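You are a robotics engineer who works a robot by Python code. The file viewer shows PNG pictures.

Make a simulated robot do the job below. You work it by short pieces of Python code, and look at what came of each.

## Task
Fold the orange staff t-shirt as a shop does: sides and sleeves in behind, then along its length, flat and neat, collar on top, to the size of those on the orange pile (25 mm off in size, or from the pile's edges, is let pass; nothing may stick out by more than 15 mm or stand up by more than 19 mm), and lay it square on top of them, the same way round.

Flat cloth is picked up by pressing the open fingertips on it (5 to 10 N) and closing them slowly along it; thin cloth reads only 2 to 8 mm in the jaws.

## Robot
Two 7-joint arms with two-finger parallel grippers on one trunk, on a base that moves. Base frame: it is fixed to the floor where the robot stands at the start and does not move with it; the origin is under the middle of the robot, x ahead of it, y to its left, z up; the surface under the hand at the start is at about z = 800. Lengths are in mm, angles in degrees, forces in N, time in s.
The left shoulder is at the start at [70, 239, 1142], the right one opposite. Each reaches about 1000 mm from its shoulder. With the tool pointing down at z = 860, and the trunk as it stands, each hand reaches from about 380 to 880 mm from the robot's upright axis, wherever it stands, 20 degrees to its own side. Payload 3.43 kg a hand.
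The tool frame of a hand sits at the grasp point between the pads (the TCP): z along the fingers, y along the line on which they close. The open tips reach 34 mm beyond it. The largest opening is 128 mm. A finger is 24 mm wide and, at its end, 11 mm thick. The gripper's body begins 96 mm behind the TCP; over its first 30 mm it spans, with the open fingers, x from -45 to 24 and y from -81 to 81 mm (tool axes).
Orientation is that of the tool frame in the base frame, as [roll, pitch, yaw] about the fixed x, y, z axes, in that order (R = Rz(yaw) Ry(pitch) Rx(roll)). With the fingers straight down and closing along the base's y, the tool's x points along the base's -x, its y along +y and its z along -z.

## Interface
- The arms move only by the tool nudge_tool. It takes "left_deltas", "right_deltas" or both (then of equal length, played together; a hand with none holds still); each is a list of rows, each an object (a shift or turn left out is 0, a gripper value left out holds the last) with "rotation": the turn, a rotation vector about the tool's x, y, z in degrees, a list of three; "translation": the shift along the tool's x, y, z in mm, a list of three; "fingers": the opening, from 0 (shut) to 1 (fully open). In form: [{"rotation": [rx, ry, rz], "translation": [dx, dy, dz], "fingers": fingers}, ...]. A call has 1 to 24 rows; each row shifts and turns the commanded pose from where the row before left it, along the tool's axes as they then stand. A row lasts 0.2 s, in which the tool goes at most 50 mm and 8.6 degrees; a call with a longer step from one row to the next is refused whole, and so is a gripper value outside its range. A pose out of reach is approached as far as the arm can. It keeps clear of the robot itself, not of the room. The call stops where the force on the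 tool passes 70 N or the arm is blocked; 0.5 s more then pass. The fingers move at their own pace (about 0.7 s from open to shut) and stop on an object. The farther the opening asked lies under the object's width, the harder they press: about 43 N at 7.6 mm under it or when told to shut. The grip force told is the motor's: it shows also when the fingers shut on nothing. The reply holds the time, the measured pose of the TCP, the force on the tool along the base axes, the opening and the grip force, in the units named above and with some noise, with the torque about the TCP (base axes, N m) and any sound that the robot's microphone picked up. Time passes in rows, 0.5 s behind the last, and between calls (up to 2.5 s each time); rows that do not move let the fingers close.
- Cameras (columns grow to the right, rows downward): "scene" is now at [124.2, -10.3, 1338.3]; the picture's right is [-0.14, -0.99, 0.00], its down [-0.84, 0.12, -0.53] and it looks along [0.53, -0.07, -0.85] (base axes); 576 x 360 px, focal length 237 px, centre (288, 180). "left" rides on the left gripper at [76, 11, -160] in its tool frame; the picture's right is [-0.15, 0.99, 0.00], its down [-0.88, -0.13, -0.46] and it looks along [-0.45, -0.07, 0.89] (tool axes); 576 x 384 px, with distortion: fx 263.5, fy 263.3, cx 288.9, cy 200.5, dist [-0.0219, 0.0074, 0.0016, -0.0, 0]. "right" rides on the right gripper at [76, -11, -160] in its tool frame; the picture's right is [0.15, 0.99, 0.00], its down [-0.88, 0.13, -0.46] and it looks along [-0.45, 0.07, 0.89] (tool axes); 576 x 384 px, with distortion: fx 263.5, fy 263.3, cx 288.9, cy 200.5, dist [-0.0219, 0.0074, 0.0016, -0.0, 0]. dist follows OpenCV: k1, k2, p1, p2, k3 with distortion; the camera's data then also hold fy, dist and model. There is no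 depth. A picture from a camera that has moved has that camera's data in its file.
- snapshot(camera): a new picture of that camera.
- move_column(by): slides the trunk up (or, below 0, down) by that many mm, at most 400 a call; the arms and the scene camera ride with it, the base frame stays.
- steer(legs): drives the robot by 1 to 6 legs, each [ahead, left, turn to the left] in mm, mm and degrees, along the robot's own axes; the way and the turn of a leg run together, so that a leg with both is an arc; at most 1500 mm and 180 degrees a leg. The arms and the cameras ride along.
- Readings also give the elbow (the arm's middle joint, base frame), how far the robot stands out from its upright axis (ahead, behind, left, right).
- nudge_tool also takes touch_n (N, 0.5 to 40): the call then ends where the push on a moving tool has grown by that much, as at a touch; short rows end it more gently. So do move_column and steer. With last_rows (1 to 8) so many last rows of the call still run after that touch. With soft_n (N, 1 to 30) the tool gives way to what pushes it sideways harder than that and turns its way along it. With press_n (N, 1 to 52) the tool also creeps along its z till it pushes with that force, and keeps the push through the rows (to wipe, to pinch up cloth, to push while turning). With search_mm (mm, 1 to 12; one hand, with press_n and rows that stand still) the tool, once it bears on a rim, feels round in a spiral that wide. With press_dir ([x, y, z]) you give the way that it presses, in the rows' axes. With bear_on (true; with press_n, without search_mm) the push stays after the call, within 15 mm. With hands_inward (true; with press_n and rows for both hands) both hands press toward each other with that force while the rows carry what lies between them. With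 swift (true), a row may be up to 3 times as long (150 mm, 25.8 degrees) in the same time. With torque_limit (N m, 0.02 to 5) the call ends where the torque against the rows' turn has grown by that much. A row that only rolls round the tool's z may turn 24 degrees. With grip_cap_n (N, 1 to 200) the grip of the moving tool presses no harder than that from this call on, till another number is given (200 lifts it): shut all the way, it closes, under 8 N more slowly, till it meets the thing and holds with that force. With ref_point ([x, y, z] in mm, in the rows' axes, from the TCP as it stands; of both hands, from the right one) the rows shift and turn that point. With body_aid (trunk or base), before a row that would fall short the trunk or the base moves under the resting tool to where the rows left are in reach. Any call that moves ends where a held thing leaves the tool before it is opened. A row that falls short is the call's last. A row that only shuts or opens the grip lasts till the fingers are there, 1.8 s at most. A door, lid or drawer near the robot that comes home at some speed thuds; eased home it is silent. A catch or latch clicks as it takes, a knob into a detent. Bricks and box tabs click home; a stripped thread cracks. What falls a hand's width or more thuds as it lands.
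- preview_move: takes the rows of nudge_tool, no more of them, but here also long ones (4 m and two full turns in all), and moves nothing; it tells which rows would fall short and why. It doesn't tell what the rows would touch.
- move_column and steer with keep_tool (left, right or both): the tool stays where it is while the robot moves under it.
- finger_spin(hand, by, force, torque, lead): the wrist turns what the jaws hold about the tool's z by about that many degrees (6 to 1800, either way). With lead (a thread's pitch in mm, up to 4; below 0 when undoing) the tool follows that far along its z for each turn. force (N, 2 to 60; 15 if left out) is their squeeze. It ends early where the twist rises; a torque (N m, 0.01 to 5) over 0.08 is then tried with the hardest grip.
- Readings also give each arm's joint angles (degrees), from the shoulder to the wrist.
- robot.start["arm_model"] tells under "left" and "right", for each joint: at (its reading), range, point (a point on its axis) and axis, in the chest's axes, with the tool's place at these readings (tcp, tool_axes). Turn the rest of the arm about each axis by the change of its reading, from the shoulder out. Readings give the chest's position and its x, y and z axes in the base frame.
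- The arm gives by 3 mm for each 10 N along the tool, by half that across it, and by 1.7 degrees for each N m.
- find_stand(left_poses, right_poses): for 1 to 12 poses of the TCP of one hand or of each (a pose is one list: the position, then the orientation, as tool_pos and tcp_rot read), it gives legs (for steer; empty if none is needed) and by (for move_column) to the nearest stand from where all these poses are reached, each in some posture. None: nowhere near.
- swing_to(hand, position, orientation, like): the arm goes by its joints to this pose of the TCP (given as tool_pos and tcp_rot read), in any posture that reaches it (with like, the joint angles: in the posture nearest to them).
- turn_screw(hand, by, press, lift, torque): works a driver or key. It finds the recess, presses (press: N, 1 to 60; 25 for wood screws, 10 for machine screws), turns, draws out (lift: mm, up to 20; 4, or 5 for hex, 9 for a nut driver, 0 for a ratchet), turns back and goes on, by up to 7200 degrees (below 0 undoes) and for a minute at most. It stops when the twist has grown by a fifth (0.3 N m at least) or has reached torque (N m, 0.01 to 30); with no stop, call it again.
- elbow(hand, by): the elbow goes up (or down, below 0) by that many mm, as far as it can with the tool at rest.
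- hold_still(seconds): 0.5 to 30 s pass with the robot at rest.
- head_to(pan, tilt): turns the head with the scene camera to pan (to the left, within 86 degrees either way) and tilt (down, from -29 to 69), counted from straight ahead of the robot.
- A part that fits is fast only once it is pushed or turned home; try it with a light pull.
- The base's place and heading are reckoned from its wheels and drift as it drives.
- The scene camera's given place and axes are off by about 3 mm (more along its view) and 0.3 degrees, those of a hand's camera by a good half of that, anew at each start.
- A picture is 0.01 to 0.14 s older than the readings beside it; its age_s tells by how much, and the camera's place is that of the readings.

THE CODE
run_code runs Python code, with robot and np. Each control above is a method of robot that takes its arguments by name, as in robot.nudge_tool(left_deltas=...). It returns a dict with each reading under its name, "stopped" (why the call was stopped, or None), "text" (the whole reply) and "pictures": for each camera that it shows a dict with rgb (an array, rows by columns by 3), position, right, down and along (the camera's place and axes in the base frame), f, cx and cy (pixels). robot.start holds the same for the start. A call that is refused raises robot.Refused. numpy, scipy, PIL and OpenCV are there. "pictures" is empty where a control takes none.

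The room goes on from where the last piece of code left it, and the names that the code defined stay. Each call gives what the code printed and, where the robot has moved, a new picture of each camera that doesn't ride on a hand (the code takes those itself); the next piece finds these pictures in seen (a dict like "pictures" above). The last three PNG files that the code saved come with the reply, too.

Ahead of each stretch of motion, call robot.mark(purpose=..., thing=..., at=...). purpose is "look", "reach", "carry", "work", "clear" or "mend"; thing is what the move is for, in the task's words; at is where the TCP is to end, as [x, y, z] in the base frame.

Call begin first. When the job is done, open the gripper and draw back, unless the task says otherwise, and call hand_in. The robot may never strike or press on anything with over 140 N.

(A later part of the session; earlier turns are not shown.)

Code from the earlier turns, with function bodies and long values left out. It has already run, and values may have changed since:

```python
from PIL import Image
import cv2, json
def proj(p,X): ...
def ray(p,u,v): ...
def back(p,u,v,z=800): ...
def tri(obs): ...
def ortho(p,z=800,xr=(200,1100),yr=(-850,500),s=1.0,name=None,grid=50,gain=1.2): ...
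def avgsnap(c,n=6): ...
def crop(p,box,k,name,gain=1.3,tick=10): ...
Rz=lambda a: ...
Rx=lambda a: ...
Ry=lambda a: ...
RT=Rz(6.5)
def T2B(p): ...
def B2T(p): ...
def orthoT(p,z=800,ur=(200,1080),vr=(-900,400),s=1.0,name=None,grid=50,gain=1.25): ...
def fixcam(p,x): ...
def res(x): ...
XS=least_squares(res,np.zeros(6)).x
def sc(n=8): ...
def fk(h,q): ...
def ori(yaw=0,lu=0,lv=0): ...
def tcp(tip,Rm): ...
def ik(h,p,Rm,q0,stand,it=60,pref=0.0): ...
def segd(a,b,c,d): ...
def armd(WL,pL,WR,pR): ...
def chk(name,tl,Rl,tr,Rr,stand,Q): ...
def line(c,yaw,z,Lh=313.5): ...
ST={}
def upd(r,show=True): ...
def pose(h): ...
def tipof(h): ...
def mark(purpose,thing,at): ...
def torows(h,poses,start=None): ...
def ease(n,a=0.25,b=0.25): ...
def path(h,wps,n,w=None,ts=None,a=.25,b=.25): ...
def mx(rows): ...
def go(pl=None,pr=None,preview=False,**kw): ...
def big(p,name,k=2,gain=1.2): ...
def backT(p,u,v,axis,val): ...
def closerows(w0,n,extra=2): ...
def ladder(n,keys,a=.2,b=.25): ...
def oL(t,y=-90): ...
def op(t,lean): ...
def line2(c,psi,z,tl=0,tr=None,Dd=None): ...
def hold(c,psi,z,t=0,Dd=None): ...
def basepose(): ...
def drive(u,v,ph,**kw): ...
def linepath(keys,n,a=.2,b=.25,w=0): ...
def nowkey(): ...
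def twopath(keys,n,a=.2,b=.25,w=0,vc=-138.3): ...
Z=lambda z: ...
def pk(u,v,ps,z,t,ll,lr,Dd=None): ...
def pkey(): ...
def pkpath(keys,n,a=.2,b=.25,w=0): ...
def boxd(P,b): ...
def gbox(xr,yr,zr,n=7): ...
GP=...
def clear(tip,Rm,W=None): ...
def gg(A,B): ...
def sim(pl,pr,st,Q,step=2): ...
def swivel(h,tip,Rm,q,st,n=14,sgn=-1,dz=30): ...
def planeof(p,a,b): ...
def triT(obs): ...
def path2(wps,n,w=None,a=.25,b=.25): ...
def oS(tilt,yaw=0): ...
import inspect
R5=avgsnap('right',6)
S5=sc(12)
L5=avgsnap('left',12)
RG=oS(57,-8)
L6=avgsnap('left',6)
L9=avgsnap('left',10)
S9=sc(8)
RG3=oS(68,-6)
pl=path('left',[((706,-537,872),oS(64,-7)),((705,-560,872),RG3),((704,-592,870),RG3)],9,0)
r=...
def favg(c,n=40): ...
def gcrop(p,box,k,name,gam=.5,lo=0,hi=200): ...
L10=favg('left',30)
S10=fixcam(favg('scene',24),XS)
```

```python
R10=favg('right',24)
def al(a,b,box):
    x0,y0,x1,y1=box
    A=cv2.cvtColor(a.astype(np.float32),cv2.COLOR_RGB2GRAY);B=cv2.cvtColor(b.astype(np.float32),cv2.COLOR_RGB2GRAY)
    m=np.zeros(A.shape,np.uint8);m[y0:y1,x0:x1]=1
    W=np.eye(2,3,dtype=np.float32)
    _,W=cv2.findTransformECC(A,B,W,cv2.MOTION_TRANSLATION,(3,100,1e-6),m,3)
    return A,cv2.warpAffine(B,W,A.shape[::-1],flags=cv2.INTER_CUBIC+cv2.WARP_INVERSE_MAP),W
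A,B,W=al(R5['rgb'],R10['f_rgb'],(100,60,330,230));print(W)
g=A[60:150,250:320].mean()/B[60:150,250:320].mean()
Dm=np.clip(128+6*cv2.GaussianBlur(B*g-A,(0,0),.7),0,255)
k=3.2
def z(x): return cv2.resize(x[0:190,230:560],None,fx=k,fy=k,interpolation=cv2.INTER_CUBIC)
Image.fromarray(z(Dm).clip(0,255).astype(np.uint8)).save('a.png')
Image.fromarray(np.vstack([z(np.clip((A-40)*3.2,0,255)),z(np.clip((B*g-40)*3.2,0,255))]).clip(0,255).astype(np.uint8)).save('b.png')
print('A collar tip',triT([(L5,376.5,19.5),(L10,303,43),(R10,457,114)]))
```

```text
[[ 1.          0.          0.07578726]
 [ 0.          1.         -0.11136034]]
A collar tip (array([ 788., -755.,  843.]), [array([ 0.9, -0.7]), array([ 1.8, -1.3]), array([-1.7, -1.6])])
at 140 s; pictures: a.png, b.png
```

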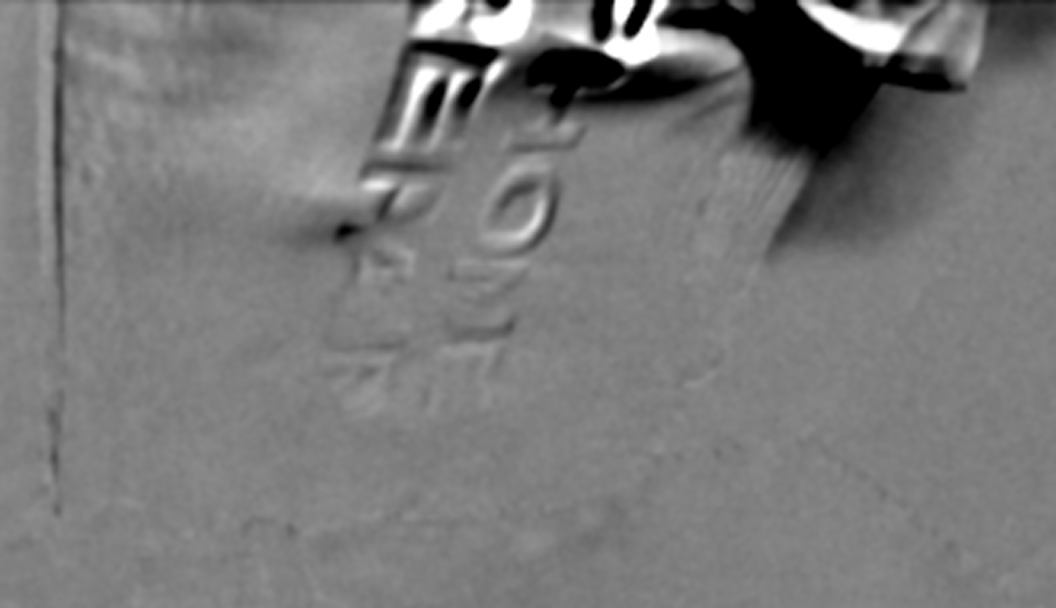

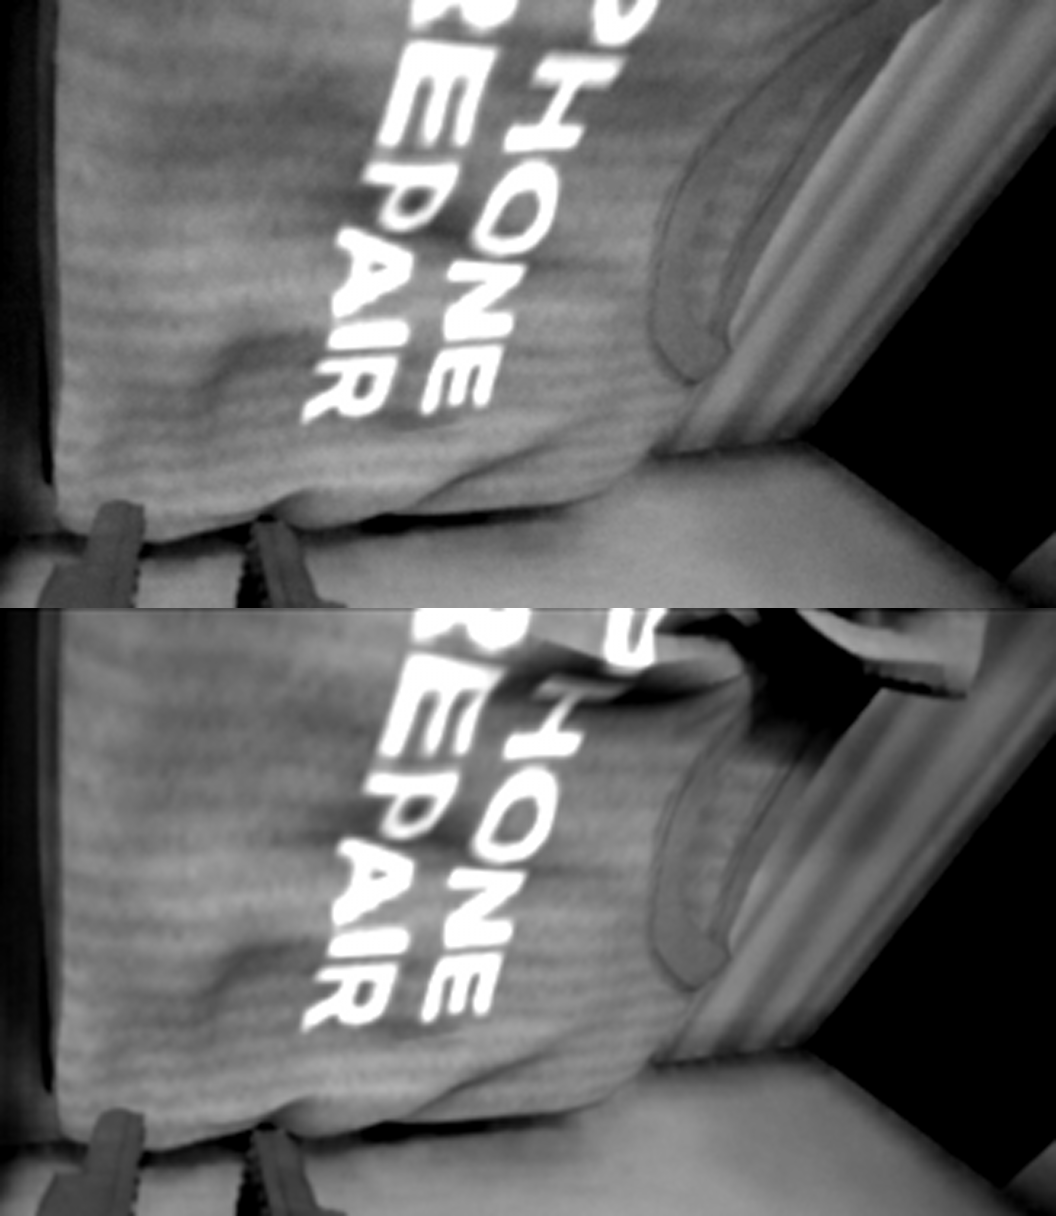

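```python
def omask(p):
    im=p.get('f_rgb',p['rgb']).astype(np.float32);s=im.sum(2)+1e-3
    return (im[...,0]-im[...,1])/s
def projT(p,X):
    X=np.asarray(X,float);Xb=X@RT.T;d=Xb-np.asarray(p['position'])
    x=d@np.asarray(p['right']);y=d@np.asarray(p['down']);z=d@np.asarray(p['along']);x=x/z;y=y/z
    if p.get('dist') is not None:
        k1,k2,p1,p2,k3=p['dist'];r2=x*x+y*y;f=1+k1*r2+k2*r2*r2+k3*r2**3
        x,y=x*f+2*p1*x*y+p2*(r2+2*x*x),y*f+p1*(r2+2*y*y)+2*p2*x*y
    return np.stack([p['f']*x+p['cx'],p.get('fy',p['f'])*y+p['cy']],-1)
print(projT(L10,[788,-755,843]),proj(L10,T2B([788,-755,843])))
def section(views,u,vr=(-850,-480),zr=(820,900),k=3):
    V,Z=np.meshgrid(np.arange(vr[1],vr[0],-1/k),np.arange(zr[1],zr[0],-1/k));X=np.stack([np.full_like(V,u),V,Z],-1)
    out=np.ones(V.shape)
    for p in views:
        uv=projT(p,X).astype(np.float32);im=p.get('f_rgb',p['rgb']).astype(np.float32)
        m=cv2.remap(omask(p),uv[...,0],uv[...,1],cv2.INTER_LINEAR,borderValue=1)
        b=cv2.remap(im.sum(2),uv[...,0],uv[...,1],cv2.INTER_LINEAR,borderValue=200)
        out*=np.where(m>.15,1,.6)
    im=cv2.cvtColor((out*255).astype(np.uint8),cv2.COLOR_GRAY2RGB)
    for v in range(-840,vr[1],20):
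        c=int((vr[1]-v)*k)
        if 0<=c<im.shape[1]: cv2.line(im,(c,0),(c,im.shape[0]),(0,160,255),1);cv2.putText(im,str(v),(c+2,12),0,.35,(255,0,0),1)
    for z in range(830,zr[1],10):
        c=int((zr[1]-z)*k);cv2.line(im,(0,c),(im.shape[1],c),(0,160,255),1);cv2.putText(im,str(z),(2,c-2),0,.35,(255,0,0),1)
    cv2.putText(im,'u=%d'%u,(60,im.shape[0]-8),0,.6,(255,0,0),2)
    return im
ims=[section([L5,L6,L9,L10,R5,S5],u,(-850,-720),(825,895),3) for u in (460,500,540,580,620,660,690,720,745)]
Image.fromarray(np.vstack([np.hstack(ims[i:i+3]) for i in (0,3,6)])).save('a.png')
for n,p in dict(L5=L5,L10=L10,R5=R5,S5=S5).items(): print(n,np.round(B2T(p['position'])))
```

```text
[304.44723053  41.30714249] [304.44723053  41.30714249]
L5 [ 808. -319.  970.]
L10 [ 799. -425.  953.]
R5 [ 362. -577. 1107.]
S5 [ 107. -142. 1406.]
at 140 s; pictures: a.png
```

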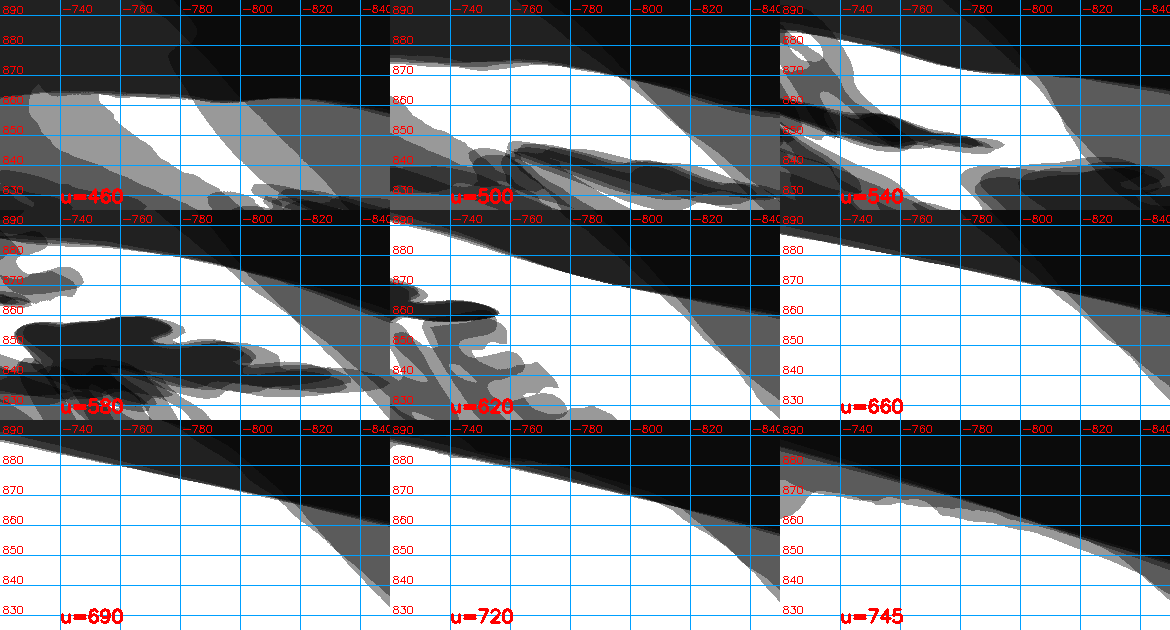

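```python
import types
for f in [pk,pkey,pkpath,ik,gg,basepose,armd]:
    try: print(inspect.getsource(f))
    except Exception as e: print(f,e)
np.set_printoptions(precision=1,suppress=True,linewidth=200)
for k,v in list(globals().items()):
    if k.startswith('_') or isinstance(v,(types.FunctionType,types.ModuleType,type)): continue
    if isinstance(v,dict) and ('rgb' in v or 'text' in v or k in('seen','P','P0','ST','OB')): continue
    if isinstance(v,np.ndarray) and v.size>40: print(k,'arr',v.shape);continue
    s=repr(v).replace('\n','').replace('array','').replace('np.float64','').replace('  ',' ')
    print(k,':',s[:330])
```

```text
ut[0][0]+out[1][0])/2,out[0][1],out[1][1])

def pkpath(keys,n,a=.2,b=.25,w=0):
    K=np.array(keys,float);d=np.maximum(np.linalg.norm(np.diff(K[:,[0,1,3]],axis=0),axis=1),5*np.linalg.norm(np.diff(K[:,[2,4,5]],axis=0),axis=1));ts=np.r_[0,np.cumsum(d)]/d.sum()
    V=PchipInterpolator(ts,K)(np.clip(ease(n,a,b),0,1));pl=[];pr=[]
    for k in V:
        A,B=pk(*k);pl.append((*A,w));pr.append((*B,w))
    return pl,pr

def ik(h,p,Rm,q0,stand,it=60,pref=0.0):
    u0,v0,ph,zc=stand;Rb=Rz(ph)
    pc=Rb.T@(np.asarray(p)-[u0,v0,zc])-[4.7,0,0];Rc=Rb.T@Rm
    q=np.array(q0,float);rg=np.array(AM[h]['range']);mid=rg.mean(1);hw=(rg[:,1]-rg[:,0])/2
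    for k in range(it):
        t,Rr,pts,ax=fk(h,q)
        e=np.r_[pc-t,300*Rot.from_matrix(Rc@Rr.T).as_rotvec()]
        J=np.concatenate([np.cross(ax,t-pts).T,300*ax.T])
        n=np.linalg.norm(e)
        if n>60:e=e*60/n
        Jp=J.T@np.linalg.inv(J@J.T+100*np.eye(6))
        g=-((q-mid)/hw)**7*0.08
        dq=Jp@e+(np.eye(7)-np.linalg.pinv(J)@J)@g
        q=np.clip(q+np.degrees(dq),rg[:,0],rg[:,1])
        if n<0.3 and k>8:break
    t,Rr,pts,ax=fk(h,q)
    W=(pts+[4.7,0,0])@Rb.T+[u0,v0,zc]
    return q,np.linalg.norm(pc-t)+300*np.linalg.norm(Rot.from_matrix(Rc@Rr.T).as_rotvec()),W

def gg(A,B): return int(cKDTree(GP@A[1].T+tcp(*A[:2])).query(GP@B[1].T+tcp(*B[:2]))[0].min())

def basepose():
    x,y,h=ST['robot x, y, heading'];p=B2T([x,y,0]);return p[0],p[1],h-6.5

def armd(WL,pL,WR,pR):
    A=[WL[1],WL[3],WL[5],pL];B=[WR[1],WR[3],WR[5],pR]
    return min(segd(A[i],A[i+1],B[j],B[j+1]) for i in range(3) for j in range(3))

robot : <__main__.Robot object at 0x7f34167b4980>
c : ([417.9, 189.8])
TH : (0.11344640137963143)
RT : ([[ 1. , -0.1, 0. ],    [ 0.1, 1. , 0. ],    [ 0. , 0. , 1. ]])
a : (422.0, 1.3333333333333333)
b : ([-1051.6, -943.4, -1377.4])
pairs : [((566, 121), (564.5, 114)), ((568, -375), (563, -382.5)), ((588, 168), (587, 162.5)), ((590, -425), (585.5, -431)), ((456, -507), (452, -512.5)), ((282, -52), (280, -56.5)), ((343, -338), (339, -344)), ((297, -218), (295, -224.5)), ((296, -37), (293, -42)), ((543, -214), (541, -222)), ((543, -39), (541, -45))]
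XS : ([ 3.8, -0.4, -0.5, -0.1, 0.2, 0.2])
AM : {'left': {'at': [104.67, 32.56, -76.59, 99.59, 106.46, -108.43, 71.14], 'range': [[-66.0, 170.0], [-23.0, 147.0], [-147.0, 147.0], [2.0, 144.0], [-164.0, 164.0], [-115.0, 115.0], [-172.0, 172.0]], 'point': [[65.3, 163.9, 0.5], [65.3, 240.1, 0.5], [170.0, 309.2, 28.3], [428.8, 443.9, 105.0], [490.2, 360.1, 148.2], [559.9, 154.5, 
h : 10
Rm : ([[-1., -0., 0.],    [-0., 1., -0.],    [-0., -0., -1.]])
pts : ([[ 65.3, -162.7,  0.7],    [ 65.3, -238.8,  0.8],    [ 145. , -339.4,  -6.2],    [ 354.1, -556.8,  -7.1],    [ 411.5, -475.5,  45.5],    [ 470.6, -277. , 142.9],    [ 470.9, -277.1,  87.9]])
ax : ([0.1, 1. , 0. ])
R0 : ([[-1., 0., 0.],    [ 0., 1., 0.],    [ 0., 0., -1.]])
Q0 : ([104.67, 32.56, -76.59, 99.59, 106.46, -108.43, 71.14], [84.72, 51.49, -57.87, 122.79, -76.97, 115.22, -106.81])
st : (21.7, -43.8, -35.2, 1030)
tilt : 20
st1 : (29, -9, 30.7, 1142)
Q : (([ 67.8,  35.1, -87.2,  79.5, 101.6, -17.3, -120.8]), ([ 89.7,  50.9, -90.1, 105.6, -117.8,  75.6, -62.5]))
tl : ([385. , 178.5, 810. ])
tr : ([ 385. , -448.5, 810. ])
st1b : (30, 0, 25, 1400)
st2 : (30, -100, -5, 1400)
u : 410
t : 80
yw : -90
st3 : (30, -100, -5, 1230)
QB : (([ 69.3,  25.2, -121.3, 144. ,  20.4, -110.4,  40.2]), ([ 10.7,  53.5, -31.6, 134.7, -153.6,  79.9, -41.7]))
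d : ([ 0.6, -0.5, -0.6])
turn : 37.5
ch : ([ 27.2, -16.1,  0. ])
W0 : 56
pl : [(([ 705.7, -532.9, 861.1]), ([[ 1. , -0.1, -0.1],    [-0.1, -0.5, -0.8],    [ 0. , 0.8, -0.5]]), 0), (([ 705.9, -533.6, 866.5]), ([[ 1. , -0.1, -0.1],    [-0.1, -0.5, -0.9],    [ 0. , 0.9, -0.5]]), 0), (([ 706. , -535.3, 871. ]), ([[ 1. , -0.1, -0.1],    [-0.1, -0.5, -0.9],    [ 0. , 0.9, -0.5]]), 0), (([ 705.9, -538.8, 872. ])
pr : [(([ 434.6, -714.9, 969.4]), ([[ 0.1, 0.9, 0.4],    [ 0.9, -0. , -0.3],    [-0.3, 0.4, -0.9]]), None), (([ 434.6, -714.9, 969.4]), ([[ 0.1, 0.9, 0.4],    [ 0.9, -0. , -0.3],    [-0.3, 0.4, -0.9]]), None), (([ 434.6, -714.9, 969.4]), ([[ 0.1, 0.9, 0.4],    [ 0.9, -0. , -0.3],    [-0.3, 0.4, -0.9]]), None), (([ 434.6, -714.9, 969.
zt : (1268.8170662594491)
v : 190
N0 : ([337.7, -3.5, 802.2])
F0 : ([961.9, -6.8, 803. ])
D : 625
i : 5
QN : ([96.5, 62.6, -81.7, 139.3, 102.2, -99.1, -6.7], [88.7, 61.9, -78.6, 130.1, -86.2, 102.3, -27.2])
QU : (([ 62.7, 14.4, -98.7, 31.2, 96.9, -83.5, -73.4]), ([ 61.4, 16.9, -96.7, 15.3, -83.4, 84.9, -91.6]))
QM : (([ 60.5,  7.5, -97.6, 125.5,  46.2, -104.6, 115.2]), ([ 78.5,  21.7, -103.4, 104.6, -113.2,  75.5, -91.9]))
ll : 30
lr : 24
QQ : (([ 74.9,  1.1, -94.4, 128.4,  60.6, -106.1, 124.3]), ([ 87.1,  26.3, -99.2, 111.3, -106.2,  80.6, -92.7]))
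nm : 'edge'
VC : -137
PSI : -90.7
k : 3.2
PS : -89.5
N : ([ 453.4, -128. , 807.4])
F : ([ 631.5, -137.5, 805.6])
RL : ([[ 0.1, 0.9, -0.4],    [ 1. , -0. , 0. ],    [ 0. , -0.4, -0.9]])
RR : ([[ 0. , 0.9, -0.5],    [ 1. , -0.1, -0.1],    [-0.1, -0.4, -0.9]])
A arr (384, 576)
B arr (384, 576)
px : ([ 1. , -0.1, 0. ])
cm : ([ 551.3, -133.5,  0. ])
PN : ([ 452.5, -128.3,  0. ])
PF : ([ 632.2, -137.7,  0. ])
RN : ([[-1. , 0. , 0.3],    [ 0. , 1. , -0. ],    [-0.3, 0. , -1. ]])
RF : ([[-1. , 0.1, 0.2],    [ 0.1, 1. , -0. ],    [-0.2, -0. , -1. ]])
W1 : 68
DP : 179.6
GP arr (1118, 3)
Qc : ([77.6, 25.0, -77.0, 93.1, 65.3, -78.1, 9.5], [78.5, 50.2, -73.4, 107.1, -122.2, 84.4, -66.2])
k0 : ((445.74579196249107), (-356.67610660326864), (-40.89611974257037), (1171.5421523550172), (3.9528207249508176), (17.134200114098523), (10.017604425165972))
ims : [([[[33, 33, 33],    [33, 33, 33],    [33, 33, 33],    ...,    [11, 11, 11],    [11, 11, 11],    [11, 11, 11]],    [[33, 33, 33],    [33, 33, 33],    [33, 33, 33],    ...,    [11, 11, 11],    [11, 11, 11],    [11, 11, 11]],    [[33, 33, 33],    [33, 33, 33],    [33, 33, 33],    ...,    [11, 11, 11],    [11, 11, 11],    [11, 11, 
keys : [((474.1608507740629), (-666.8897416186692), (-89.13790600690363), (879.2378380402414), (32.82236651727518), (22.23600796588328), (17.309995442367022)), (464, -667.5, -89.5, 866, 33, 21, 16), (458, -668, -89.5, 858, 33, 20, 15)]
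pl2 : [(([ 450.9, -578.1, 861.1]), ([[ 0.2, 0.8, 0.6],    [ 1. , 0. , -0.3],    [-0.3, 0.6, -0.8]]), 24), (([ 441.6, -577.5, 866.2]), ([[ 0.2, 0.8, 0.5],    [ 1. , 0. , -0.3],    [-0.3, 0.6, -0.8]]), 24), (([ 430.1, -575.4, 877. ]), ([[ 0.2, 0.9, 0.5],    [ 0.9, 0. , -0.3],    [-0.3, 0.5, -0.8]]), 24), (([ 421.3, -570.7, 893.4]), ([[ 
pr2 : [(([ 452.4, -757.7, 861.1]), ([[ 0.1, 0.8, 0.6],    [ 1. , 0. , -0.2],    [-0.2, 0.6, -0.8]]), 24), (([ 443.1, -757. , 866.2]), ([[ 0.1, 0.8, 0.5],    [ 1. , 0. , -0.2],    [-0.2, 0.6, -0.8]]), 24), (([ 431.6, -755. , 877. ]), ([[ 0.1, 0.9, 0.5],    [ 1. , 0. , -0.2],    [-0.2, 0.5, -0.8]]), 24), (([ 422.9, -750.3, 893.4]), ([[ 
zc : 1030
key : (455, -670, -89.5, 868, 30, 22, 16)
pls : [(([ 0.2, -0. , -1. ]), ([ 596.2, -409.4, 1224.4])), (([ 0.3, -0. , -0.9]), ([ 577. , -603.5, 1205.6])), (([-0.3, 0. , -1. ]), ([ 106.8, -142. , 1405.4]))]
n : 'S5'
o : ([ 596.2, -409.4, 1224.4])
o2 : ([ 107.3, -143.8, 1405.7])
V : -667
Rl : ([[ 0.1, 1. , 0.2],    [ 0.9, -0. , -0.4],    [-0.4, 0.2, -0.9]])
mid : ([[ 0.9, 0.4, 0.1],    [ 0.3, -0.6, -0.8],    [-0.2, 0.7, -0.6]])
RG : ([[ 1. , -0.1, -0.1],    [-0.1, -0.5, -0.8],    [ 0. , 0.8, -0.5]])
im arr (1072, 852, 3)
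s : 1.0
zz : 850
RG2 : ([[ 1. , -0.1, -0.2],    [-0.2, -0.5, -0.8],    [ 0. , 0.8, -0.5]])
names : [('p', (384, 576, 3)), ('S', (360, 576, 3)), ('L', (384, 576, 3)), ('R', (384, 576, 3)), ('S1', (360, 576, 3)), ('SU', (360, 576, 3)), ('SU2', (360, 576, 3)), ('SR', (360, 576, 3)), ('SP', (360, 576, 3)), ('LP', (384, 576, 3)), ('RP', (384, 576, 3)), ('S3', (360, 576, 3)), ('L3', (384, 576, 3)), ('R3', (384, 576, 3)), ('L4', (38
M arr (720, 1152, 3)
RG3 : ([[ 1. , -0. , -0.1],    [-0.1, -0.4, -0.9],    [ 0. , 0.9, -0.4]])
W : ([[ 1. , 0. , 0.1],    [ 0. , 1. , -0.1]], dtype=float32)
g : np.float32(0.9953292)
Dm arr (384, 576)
at 140 s; pictures: none, as the robot has not moved
```

```python
def polycm(P_):
    P_=np.array(P_,float);x,y=P_.T;x1,y1=np.roll(x,-1),np.roll(y,-1);c=x*y1-x1*y;A_=c.sum()/2
    return abs(A_),((x+x1)*c).sum()/6/A_,((y+y1)*c).sum()/6/A_
print('flap',polycm([(130,31),(205,60),(378,172),(295,305),(248,285),(248,358),(130,358)]))
print('crest',triT([(L10,302.5,86),(S10,216.5,103.5)]))
print('tip',triT([(L10,266,60),(R10,531,27)]), triT([(L10,251,78),(R10,531,27)]))
print('hem corner',triT([(L9,257.5,127),(L10,196.5,158)]))
print('pile corner',triT([(L9,244.5,133),(L10,183,167)]))
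gcrop(R10,(400,0,576,90),6,'c.png',1.0,10,170)
gcrop(L10,(165,130,325,260),6,'b.png',.6,3,200)
```

```text
flap (np.float64(52424.0), np.float64(221.70439111857164), np.float64(204.00402169489803))
crest (array([ 763., -624.,  879.]), [array([-1.9,  1.3]), array([-0.1, -0.5])])
tip (array([ 787., -623.,  861.]), [array([ 5.8, -4.6]), array([-2.7, -3.3])]) (array([ 781., -618.,  857.]), [array([ 14.7, -11.2]), array([-5.9, -9.1])])
hem corner (array([ 732., -568.,  809.]), [array([-0.4, -0.4]), array([0.6, 0.4])])
pile corner (array([ 727., -563.,  796.]), [array([0.5, 0.4]), array([-0.6, -0.4])])
at 140 s; pictures: c.png, b.png
```

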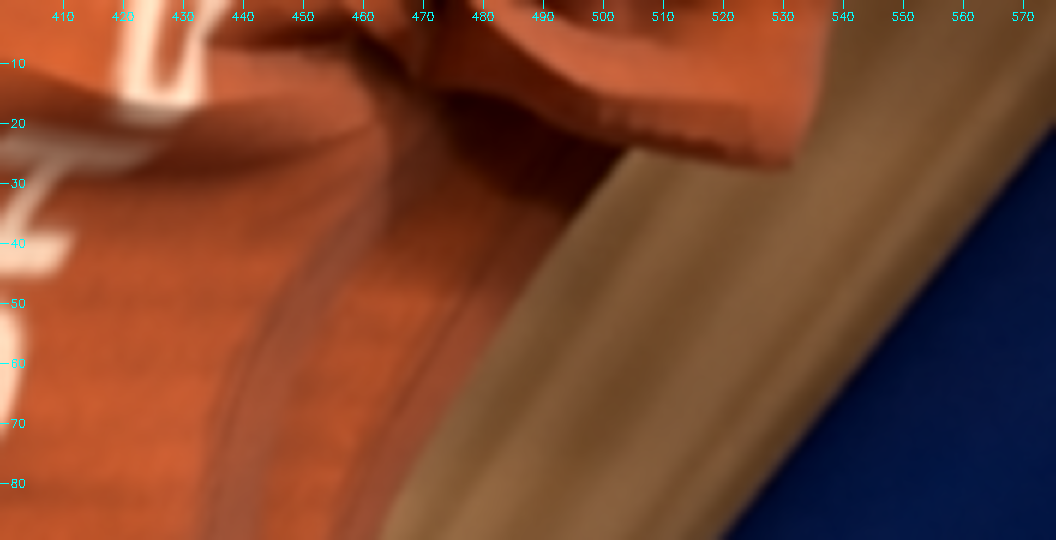

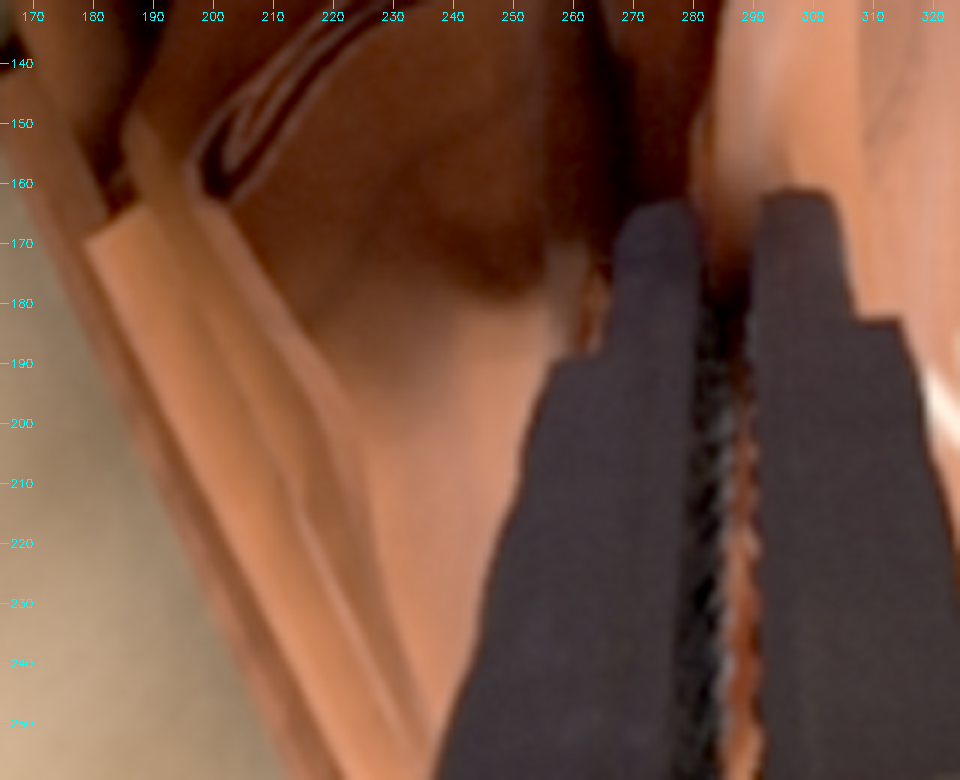

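```python
def Qnow(): return (np.array(ST['left_joint angles'],float),np.array(ST['right_joint angles'],float))
def stnow():
    u,v,ph=basepose();return (u,v,ph,ST['chest position'][2])
def frame(z,x):
    z=np.array(z,float);z/=np.linalg.norm(z);x=np.array(x,float);x=x-z*(x@z);x/=np.linalg.norm(x);return np.stack([x,np.cross(z,x),z],1)
for zz in (839,842,845): print(zz,np.round(backT(L10,196.5,158,2,zz)),np.round(backT(L9,257.5,127,2,zz)),np.round(backT(S10,206,126.5,2,zz)))
print(GP.min(0),GP.max(0))
RLh=oS(40,-6);TLh=np.array([680,-598,930.])
for ang in (25,30,35,40):
    RRh=RLh@Rz(180)@Ry(-ang)
    TRh=TLh-42*RLh[:,0]+8*RLh[:,2]
    print(ang,np.round(RRh[:,2],2),np.round(RRh[:,0],2),gg((TLh,RLh),(TRh,RRh)),gg((TLh,RLh),(TRh-50*RRh[:,2],RRh)))
    chk('h',TLh,RLh,TRh,RRh,stnow(),Qnow())
print(stnow())
```

```text
839 [ 746. -538.  839.] [ 744. -535.  839.] [ 740. -535.  839.]
842 [ 748. -535.  842.] [ 746. -532.  842.] [ 737. -533.  842.]
845 [ 749. -532.  845.] [ 747. -529.  845.] [ 734. -531.  845.]
[ -45.  -81. -195.] [100.  81.  34.]
25 [ 0.4 -0.6 -0.7] [-0.9 -0.2 -0.3] 11 32
h L [  83    8  -85   49   99  -51 -117] 0 elb [ 582 -108 1152] | R [  91   13 -107   82 -133   81 -139] 0 elb [ 251 -578 1205] d 57
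30 [ 0.4 -0.6 -0.7] [-0.9 -0.2 -0.4] 19 45
h L [  83    8  -85   49   99  -51 -117] 0 elb [ 582 -108 1152] | R [  91   16 -108   86 -137   78 -137] 0 elb [ 237 -592 1203] d 60
35 [ 0.5 -0.6 -0.6] [-0.8 -0.3 -0.4] 20 49
h L [  83    8  -85   49   99  -51 -117] 0 elb [ 582 -108 1152] | R [  91   18 -109   90 -142   75 -134] 0 elb [ 222 -605 1200] d 63
40 [ 0.6 -0.6 -0.6] [-0.8 -0.3 -0.5] 20 53
h L [  83    8  -85   49   99  -51 -117] 0 elb [ 582 -108 1152] | R [  90   21 -110   93 -148   72 -131] 0 elb [ 208 -616 1195] d 66
(np.float64(21.6770020895686), np.float64(-43.83568843315727), -35.1, 1201.7)
at 140 s; pictures: none, as the robot has not moved
```

```python
RRh=RLh@Rz(180)@Ry(-35);TRh=TLh-42*RLh[:,0]+8*RLh[:,2]
pre=TRh-60*RRh[:,2]
n=15
pl=path('left',[(TLh,RLh)],9,0);pl+= [pl[-1]]*(n-9)
pr=path('right',[(pre,RRh)],n,44)
print(pre,TRh)
sim(pl,pr,stnow(),Qnow())
r=go(pl,pr,preview=True)
```

```text
[ 606.8 -563.7  961.5] [ 637.7 -598.7  923.9]
1 [ 447 -705  969] L [  64   13  -64   52  103  -37 -142] 0 [ 574  -51 1028] {} R [  82   48  -79  106 -123   83  -70] 0 [  23 -700 1166] {'fore-yellow': 31, 'elbow-yellow': 14, 'upper-yellow': 17} gg 239
3 [ 472 -682  968] L [  69   13  -69   54   96  -41 -129] 0 [ 584  -61 1062] {} R [  87   43  -87  106 -125   83  -78] 0 [  60 -692 1186] {'fore-yellow': 29, 'elbow-yellow': 12, 'upper-yellow': 15} gg 175
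5 [ 500 -658  966] L [  74   11  -73   53   92  -47 -121] 0 [ 586  -80 1095] {} R [  91   38  -95  105 -128   83  -86] 0 [  99 -679 1208] {'fore-yellow': 42, 'elbow-yellow': 25, 'upper-yellow': 28} gg 121
7 [ 528 -633  965] L [  78    8  -75   50   90  -54 -117] 0 [ 580 -104 1124] {} R [  95   32 -102  104 -130   82  -95] 0 [ 137 -661 1229] {'elbow-yellow': 43} gg 82
9 [ 556 -609  964] L [  79    8  -75   49   89  -56 -116] 0 [ 578 -109 1129] {} R [  98   26 -109  103 -132   81 -105] 0 [ 172 -639 1247] {} gg 71
11 [ 584 -584  963] L [  79    8  -74   49   89  -56 -116] 0 [ 577 -110 1128] {} R [ 100   21 -114  102 -134   79 -115] 0 [ 203 -616 1261] {} gg 68
13 [ 603 -567  962] L [  78    8  -74   49   88  -57 -116] 0 [ 577 -110 1127] {} R [ 101   17 -117  100 -135   77 -122] 0 [ 221 -599 1269] {} gg 58
max step {'left_deltas': (np.float64(10.8), np.float64(3.8)), 'right_deltas': (np.float64(19.4), np.float64(8.5))}
every row is in reach
at 140 s; pictures: scene
```

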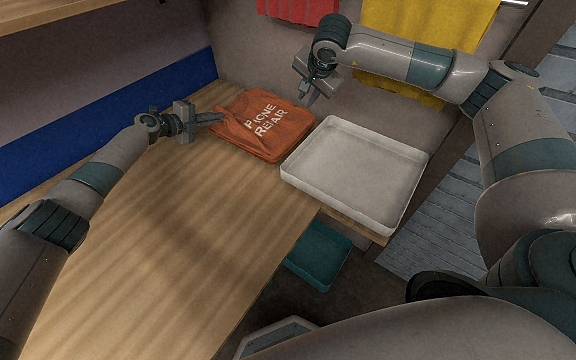

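```python
def chain(keys,st,Q,sub=6,show=True):
    "keys: list of (name,(tipL,RL),(tipR,RR)); follows them continuously"
    prev=None
    for nm,A_,B_ in keys:
        if prev is not None:
            a_=path2([prev[0],A_],sub,a=0,b=0);b_=path2([prev[1],B_],sub,a=0,b=0)
        else: a_=[A_]*3;b_=[B_]*3
        em=0
        for x,y in zip(a_,b_):
            ql,el,WL=ik('left',tcp(*x[:2]),x[1],Q[0],st,it=40);qr,er,WR=ik('right',tcp(*y[:2]),y[1],Q[1],st,it=40);Q=(ql,qr);em=max(em,el,er) if prev is not None else max(el,er)
        if show: print(nm,'err',round(em),'L',np.round(ql).astype(int),np.round(WL[3]).astype(int),clear(*A_,WL),'R',np.round(qr).astype(int),np.round(WR[3]).astype(int),clear(*B_,WR),'gg',gg(A_,B_))
        prev=(A_,B_)
    return Q
def ln(u,z,t,vl=165,vr=-400,lr=35,ll=0): return (np.array([u,vl,z],float),op(t,ll)),(np.array([u,vr,z],float),op(t,lr))
Qs=([90,40,-80,110,100,-100,-10],[88,50,-80,120,-110,95,-40])
for st in [(30,-120,0,1250),(30,-120,0,1400),(-40,-120,0,1300)]:
    print(st)
    chain([('mid',*ln(520,1000,10)),('hi',*ln(480,1330,10)),('300',*ln(300,1330,-10)),('230',*ln(230,1260,-30)),('400',*ln(400,1095,-15)),('690',*ln(690,812,-20))],st,Qs)
```

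```text
(30, -120, 0, 1250)
mid err 0 L [ 90  60 -87 133  82 -89 -18] [ 341  476 1251] {} R [ 108   31 -119  129  -95  101    7] [ 468 -553 1357] {} gg 306
hi err 0 L [ 136   53  -91  113  122 -106  -25] [ 296  442 1458] {} R [ 152   30 -118  116  -61  109  -21] [ 294 -547 1584] {} gg 306
300 err 0 L [ 147   57  -94  124  152 -110  -13] [ 242  461 1470] {} R [ 158   33 -110  129  -32  114  -15] [ 251 -568 1594] {} gg 306
230 err 0 L [ 137   61  -96  135  162 -104   -8] [ 262  479 1422] {} R [ 143   34 -106  140  -21  106   -8] [ 329 -569 1547] {} gg 306
400 err 0 L [ 117   59 -104  131  121  -93  -20] [ 325  470 1357] {} R [ 125   30 -121  132  -61   98   -7] [ 426 -547 1458] {} gg 306
690 err 0 L [  81   27 -105   56  103  -88  -63] [ 489  289 1179] {} R [  83   11 -121   53  -90   97  -53] [ 521 -413 1182] {} gg 306
(30, -120, 0, 1400)
mid err 0 L [ 71  59 -91 129  62 -80 -17] [ 336  470 1319] {} R [  86   30 -118  121 -114  102   10] [ 482 -551 1362] {} gg 306
hi err 0 L [115  59 -84 130 109 -99 -17] [ 321  472 1510] {} R [ 135   31 -117  130  -71  101   -2] [ 377 -557 1663] {} gg 306
300 err 16 L [130  64 -92 143 138 -97  -8] [ 269  489 1541] {} R [ 138   31 -109  144  -43   98    4] [ 360 -556 1681] {} gg 306
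230 err 76 L [116  65 -99 144 139 -93  -7] [ 289  496 1490] {} R [ 120   29 -110  144  -42   92    7] [ 442 -541 1585] {} gg 306
400 err 48 L [  95   60 -105  133   99  -85  -18] [ 344  474 1413] {} R [ 103   29 -123  131  -81   95    3] [ 483 -541 1470] {} gg 306
690 err 9 L [ 65  14 -98  25  97 -82 -79] [ 483  194 1220] {} R [  62   -1 -109   17 -107   89  -68] [ 475 -318 1195] {} gg 306
(-40, -120, 0, 1300)
mid err 0 L [ 84  55 -88 120  76 -85 -25] [ 298  454 1272] {} R [  99   30 -116  115 -104  101   -2] [ 412 -549 1349] {} gg 306
hi err 0 L [ 127   51  -91  109  113 -103  -30] [ 265  433 1478] {} R [ 143   28 -120  111  -70  105  -22] [ 279 -537 1603] {} gg 306
300 err 0 L [ 141   56 -100  122  141 -106  -20] [ 203  457 1503] {} R [ 151   31 -118  126  -43  108  -19] [ 227 -554 1629] {} gg 306
230 err 0 L [ 131   59 -104  130  149 -103  -16] [ 223  470 1459] {} R [ 139   31 -118  135  -35  104  -16] [ 292 -554 1580] {} gg 306
400 err 0 L [ 110   54 -107  120  113  -91  -27] [ 291  450 1387] {} R [ 118   28 -125  121  -70   98  -14] [ 385 -534 1468] {} gg 306
690 err 184 L [ 72  -1 -97   7  97 -93 -99] [ 436   82 1166] {} R [  72   -2 -110   23 -104   96  -74] [ 432 -315 1157] {} gg 306
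at 140 s; pictures: none, as the robot has not moved
```

```python
def pk2(u,v,ph,z,t,ll,lr,Dd=100,flip=False,flipl=False):
    "ph=0: final orientation (left hand at +v). ph=-90: strip on the table with the collar to the right"
    d=Rz(ph)@[0,1,0];c=np.array([u,v,z],float)
    Rr=Rz(ph)@op(t,lr);Rl=Rz(ph)@op(t,ll)
    if flip: Rr=Rr@Rz(180)
    if flipl: Rl=Rl@Rz(180)
    return (c+Dd/2*d,Rl),(c-Dd/2*d,Rr)
for flip,ll,lr in((False,33,3),(True,30,18)):
  for st in [(21.7,-43.8,-35.1,1200),(40,-120,-30,1200)]:
    print('flip',flip,st)
    Qs=([80,20,-90,90,95,-80,-110],[88,40,-90,110,-100,95,-130+ (180 if flip else 0)])
    Q=chain([('pinch',*pk2(555,-155,-90,812,0,ll-10,lr-10,flip=flip)),('up',*pk2(540,-155,-90,1175,0,ll-10,lr-10,flip=flip)),('turn',*pk2(540,-400,-45,1210,25,ll,lr,flip=flip)),
      ('over',*pk2(640,-640,0,1205,55,ll,lr,flip=flip)),('far',*pk2(760,-677,0,1165,65,ll,lr,flip=flip)),('mid',*pk2(600,-677,0,1010,45,ll,lr,flip=flip)),('end',*pk2(455,-677,0,860,30,ll,lr,flip=flip))],st,Qs)
```

```text
flip False (21.7, -43.8, -35.1, 1200)
pinch err 0 L [  77   46  -91   93  103  -83 -101] [ 637  168 1127] {} R [  76   -5  -94   97 -111   86   69] [ 319 -456 1095] {} gg 47
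up err 0 L [ 113   44  -92   90  131 -106  -91] [ 623  162 1332] {'grip-shelf': 25, 'wrist-shelf': 43, 'fore-shelf': 44, 'elbow-shelf': 27, 'upper-shelf': 30} R [118  -4 -82  92 -68  91  64] [ 284 -443 1403] {} gg 47
turn err 0 L [111  40 -87 101 112 -63 -45] [ 627  133 1327] {'grip-shelf': 28, 'fore-shelf': 37, 'elbow-shelf': 20, 'upper-shelf': 23, 'grip-bin': 39} R [ 127   17 -100   98  -80   90   -2] [ 165 -550 1449] {} gg 39
over err 0 L [ 112    4 -101   83   51  -72   17] [ 545 -118 1356] {} R [104  38 -90  77 -91  47 -80] [  88 -673 1290] {'grip-red': 43, 'elbow-yellow': 31, 'upper-yellow': 34} gg 39
far err 0 L [100   3 -99  64  35 -61   6] [ 556 -142 1272] {'grip-shelf': 0, 'wrist-shelf': 37, 'grip-bin': 3} R [  93   23  -81   49  -85   35 -102] [ 193 -627 1227] {'grip-shelf': 22, 'grip-bin': 34, 'grip-red': 6, 'wrist-red': 8, 'fore-red': 11, 'grip-rail': 19, 'wrist-rail': 21, 'fore-rail': 24} gg 39
mid err 0 L [ 88   0 -92  79  36 -74  20] [ 549 -160 1185] {} R [ 90  42 -90  78 -95  45 -85] [  72 -689 1202] {'grip-red': 6, 'wrist-red': 8, 'fore-red': 11, 'fore-yellow': 15, 'elbow-yellow': 16, 'upper-yellow': 19, 'wrist-rail': 43, 'fore-rail': 42, 'elbow-rail': 44} gg 39
end err 0 L [ 74  -6 -92  82  32 -76  32] [ 504 -184 1081] {'grip-tray': 28} R [  81   53  -94   91 -102   50  -82] [ -12 -704 1157] {'grip-yellow': 10, 'wrist-yellow': 9, 'fore-yellow': 9, 'elbow-yellow': 32, 'upper-yellow': 35, 'grip-tray': 32} gg 39
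flip False (40, -120, -30, 1200)
pinch err 0 L [  77   49  -92   99  102  -83 -102] [ 629  166 1129] {} R [  75   -9  -96  100 -111   88   80] [ 380 -480 1094] {} gg 47
up err 0 L [ 115   47  -92   96  133 -106  -93] [ 615  161 1333] {'grip-shelf': 25, 'wrist-shelf': 43, 'elbow-shelf': 34, 'upper-shelf': 37} R [119  -7 -81  94 -67  91  74] [ 339 -470 1413] {} gg 47
turn err 0 L [112  43 -86 108 115 -62 -46] [ 623  134 1329] {'grip-shelf': 28, 'fore-shelf': 42, 'elbow-shelf': 25, 'upper-shelf': 28, 'grip-bin': 39} R [130  17 -98 106 -76  92  11] [ 216 -603 1468] {} gg 39
over err 0 L [ 114    7 -100   96   51  -74   23] [ 570 -127 1374] {} R [ 110   47  -95   97 -102   48  -59] [  97 -762 1306] {'grip-red': 43, 'fore-yellow': -22, 'elbow-yellow': -39, 'upper-yellow': -36, 'fore-rail': -20, 'elbow-rail': -37, 'upper-rail': -34, 'elbow-wall': 30, 'upper-wall': 33} gg 39
far err 0 L [ 103    6 -101   80   34  -65   12] [ 591 -145 1290] {'grip-shelf': 0, 'wrist-shelf': 37, 'elbow-shelf': 37, 'upper-shelf': 40, 'grip-bin': 3} R [  97   36  -90   76 -108   33  -66] [ 180 -740 1246] {'grip-shelf': 22, 'grip-bin': 34, 'grip-red': 6, 'wrist-red': 8, 'fore-red': 1, 'fore-yellow': -17, 'elbow-yellow': -34, 'upper-yellow': -31, 'grip-rail': 19, 'wrist-rail': 21, 'fore-rail': -2, 'elbow-rail': -19, 'upper-rail': -16} gg 39
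mid err 0 L [ 90   2 -95  93  36 -78  25] [ 585 -175 1198] {} R [  92   51  -93   98 -109   47  -63] [  78 -780 1211] {'grip-red': 6, 'wrist-red': 8, 'fore-red': 5, 'fore-yellow': -48, 'elbow-yellow': -65, 'upper-yellow': -62, 'wrist-rail': 43, 'fore-rail': -3, 'elbow-rail': -20, 'upper-rail': -17, 'fore-wall': 29, 'elbow-wall': 12, 'upper-wall': 15} gg 39
end err 0 L [ 75  -5 -97  96  31 -80  38] [ 542 -209 1085] {'grip-tray': 28} R [  81   62  -95  110 -114   52  -64] [  -2 -789 1162] {'grip-yellow': 10, 'wrist-yellow': 9, 'fore-yellow': -46, 'elbow-yellow': -2, 'upper-yellow': 0, 'elbow-rail': 33, 'upper-rail': 36, 'fore-wall': 20, 'elbow-wall': 3, 'upper-wall': 6, 'grip-tray': 32} gg 39
flip True (21.7, -43.8, -35.1, 1200)
pinch err 236 L [ 77  47 -92  96 100 -82 -98] [ 637  171 1130] {} R [  37  -23  -45   83 -164  115  172] [ 254 -269  906] {} gg 37
up err 456 L [ 114   44  -92   92  129 -105  -90] [ 621  165 1337] {'grip-shelf': 33, 'elbow-shelf': 31, 'upper-shelf': 34} R [ 159  -23 -147   77   13   77  172] [ 178 -221 1555] {} gg 37
turn err 65 L [113  39 -88 101 110 -64 -42] [ 624  128 1338] {'grip-shelf': 38, 'elbow-shelf': 30, 'upper-shelf': 33} R [ 148   -5 -135   89  -52   74  165] [ 174 -372 1550] {} gg 33
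over err 0 L [ 113    2 -102   81   54  -74   17] [ 534 -129 1362] {} R [ 115   34 -108   86 -111   45  131] [  94 -652 1350] {'grip-red': 41} gg 33
far err 0 L [ 101    0 -100   62   37  -63    6] [ 546 -154 1275] {'grip-shelf': 0, 'wrist-shelf': 41, 'grip-bin': 8} R [  97   23  -93   61 -122   34  124] [ 190 -626 1252] {'grip-shelf': 3, 'grip-bin': 17, 'grip-red': 3, 'grip-rail': 16} gg 33
mid err 0 L [ 89  -2 -93  77  38 -76  19] [ 540 -171 1192] {} R [  91   40  -93   88 -124   52  123] [  83 -685 1204] {'grip-red': 3, 'fore-yellow': 36, 'elbow-yellow': 19, 'upper-yellow': 22} gg 33
end err 0 L [ 75  -8 -93  80  35 -77  31] [ 497 -195 1091] {'grip-tray': 28} R [  79   51  -93  101 -128   59  121] [  -1 -701 1144] {'grip-yellow': 7, 'fore-yellow': 31, 'elbow-yellow': 26, 'upper-yellow': 29, 'grip-tray': 30} gg 33
flip True (40, -120, -30, 1200)
pinch err 276 L [  77   50  -93  102   99  -82 -100] [ 629  169 1133] {} R [  32  -23  -47   88 -164  115  172] [ 268 -309  885] {} gg 37
up err 520 L [ 116   47  -92   98  131 -105  -92] [ 613  163 1338] {'grip-shelf': 33, 'elbow-shelf': 38, 'upper-shelf': 41} R [ 161  -23 -140   80   10   75  172] [ 201 -272 1559] {} gg 37
turn err 106 L [114  42 -88 108 113 -64 -43] [ 620  128 1340] {'grip-shelf': 38, 'elbow-shelf': 34, 'upper-shelf': 37} R [ 156   -8 -138   96  -43   70  169] [ 188 -383 1577] {} gg 33
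over err 0 L [ 116    5 -101   94   54  -76   23] [ 560 -139 1382] {} R [ 120   41 -110  103 -119   54  147] [ 117 -735 1366] {'grip-red': 41, 'fore-yellow': 42, 'elbow-yellow': 25, 'upper-yellow': 28, 'fore-rail': 43, 'elbow-rail': 26, 'upper-rail': 29} gg 33
far err 0 L [ 104    4 -102   78   36  -68   12] [ 583 -157 1296] {'grip-shelf': 0, 'wrist-shelf': 41, 'grip-bin': 8} R [  94   33  -86   83 -138   50  139] [ 203 -729 1232] {'grip-shelf': 3, 'grip-bin': 17, 'grip-red': 3, 'fore-red': 41, 'fore-yellow': -6, 'elbow-yellow': -23, 'upper-yellow': -20, 'grip-rail': 16, 'fore-rail': 12, 'elbow-rail': -4, 'upper-rail': -1} gg 33
mid err 0 L [ 91   0 -96  91  39 -80  26] [ 577 -187 1207] {} R [  84   47  -83  106 -133   66  133] [ 106 -772 1171] {'grip-red': 3, 'fore-yellow': -48, 'elbow-yellow': -65, 'upper-yellow': -62, 'fore-rail': 37, 'elbow-rail': 20, 'upper-rail': 23, 'fore-wall': 38, 'elbow-wall': 21, 'upper-wall': 24} gg 33
end err 0 L [ 76  -6 -97  94  35 -81  38] [ 536 -220 1098] {'grip-tray': 28} R [  69   58  -83  117 -136   71  131] [  19 -781 1115] {'grip-yellow': 7, 'fore-yellow': -35, 'elbow-yellow': -24, 'upper-yellow': -21, 'fore-wall': 28, 'elbow-wall': 11, 'upper-wall': 14, 'grip-tray': 30} gg 33
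at 140 s; pictures: none, as the robot has not moved
```

```python
mark('mend','orange staff t-shirt: pass the shoulder to the right hand for a refold',tcp(TRh,RRh))
r=go(pl,pr)
L11=avgsnap('left',8);R11=avgsnap('right',8);S11=sc(8)
big(L11,'b.png',1.8,1.6);big(R11,'c.png',1.8,1.5)
crop(S11,(150,40,350,190),5,'a.png',1.5)
```

```text
max step {'left_deltas': (np.float64(10.8), np.float64(3.8)), 'right_deltas': (np.float64(19.4), np.float64(8.5))}
t 143.4 stopped None
left tip [ 680.1 -598.1  930. ] z [-0.1 -0.6 -0.8] y [-0.1 -0.8  0.6] F [-0.7  0.5  0.3] w 4.4 g 37.6 q [  84   10  -86   52   99  -50 -115] elb [ 587. -102. 1157.]
right tip [ 607.  -563.4  961.4] z [ 0.5 -0.6 -0.6] y [ 0.1  0.8 -0.6] F [ 5.7 -2.   6.7] w 44.4 g 0.1 q [  93   20 -105  101 -141   85 -132] elb [ 213. -615. 1215.]
base [26.5, -41.1, -28.6] chest [31.7, -46.4, 1201.7]
  > left joints allow a turn about the tool's z of: [50.0, -310.0]
  > right joints allow a turn about the tool's z of: [330.0, -70.0]
  > stops so far: 1
at 144 s; pictures: scene, b.png, c.png, a.png
```

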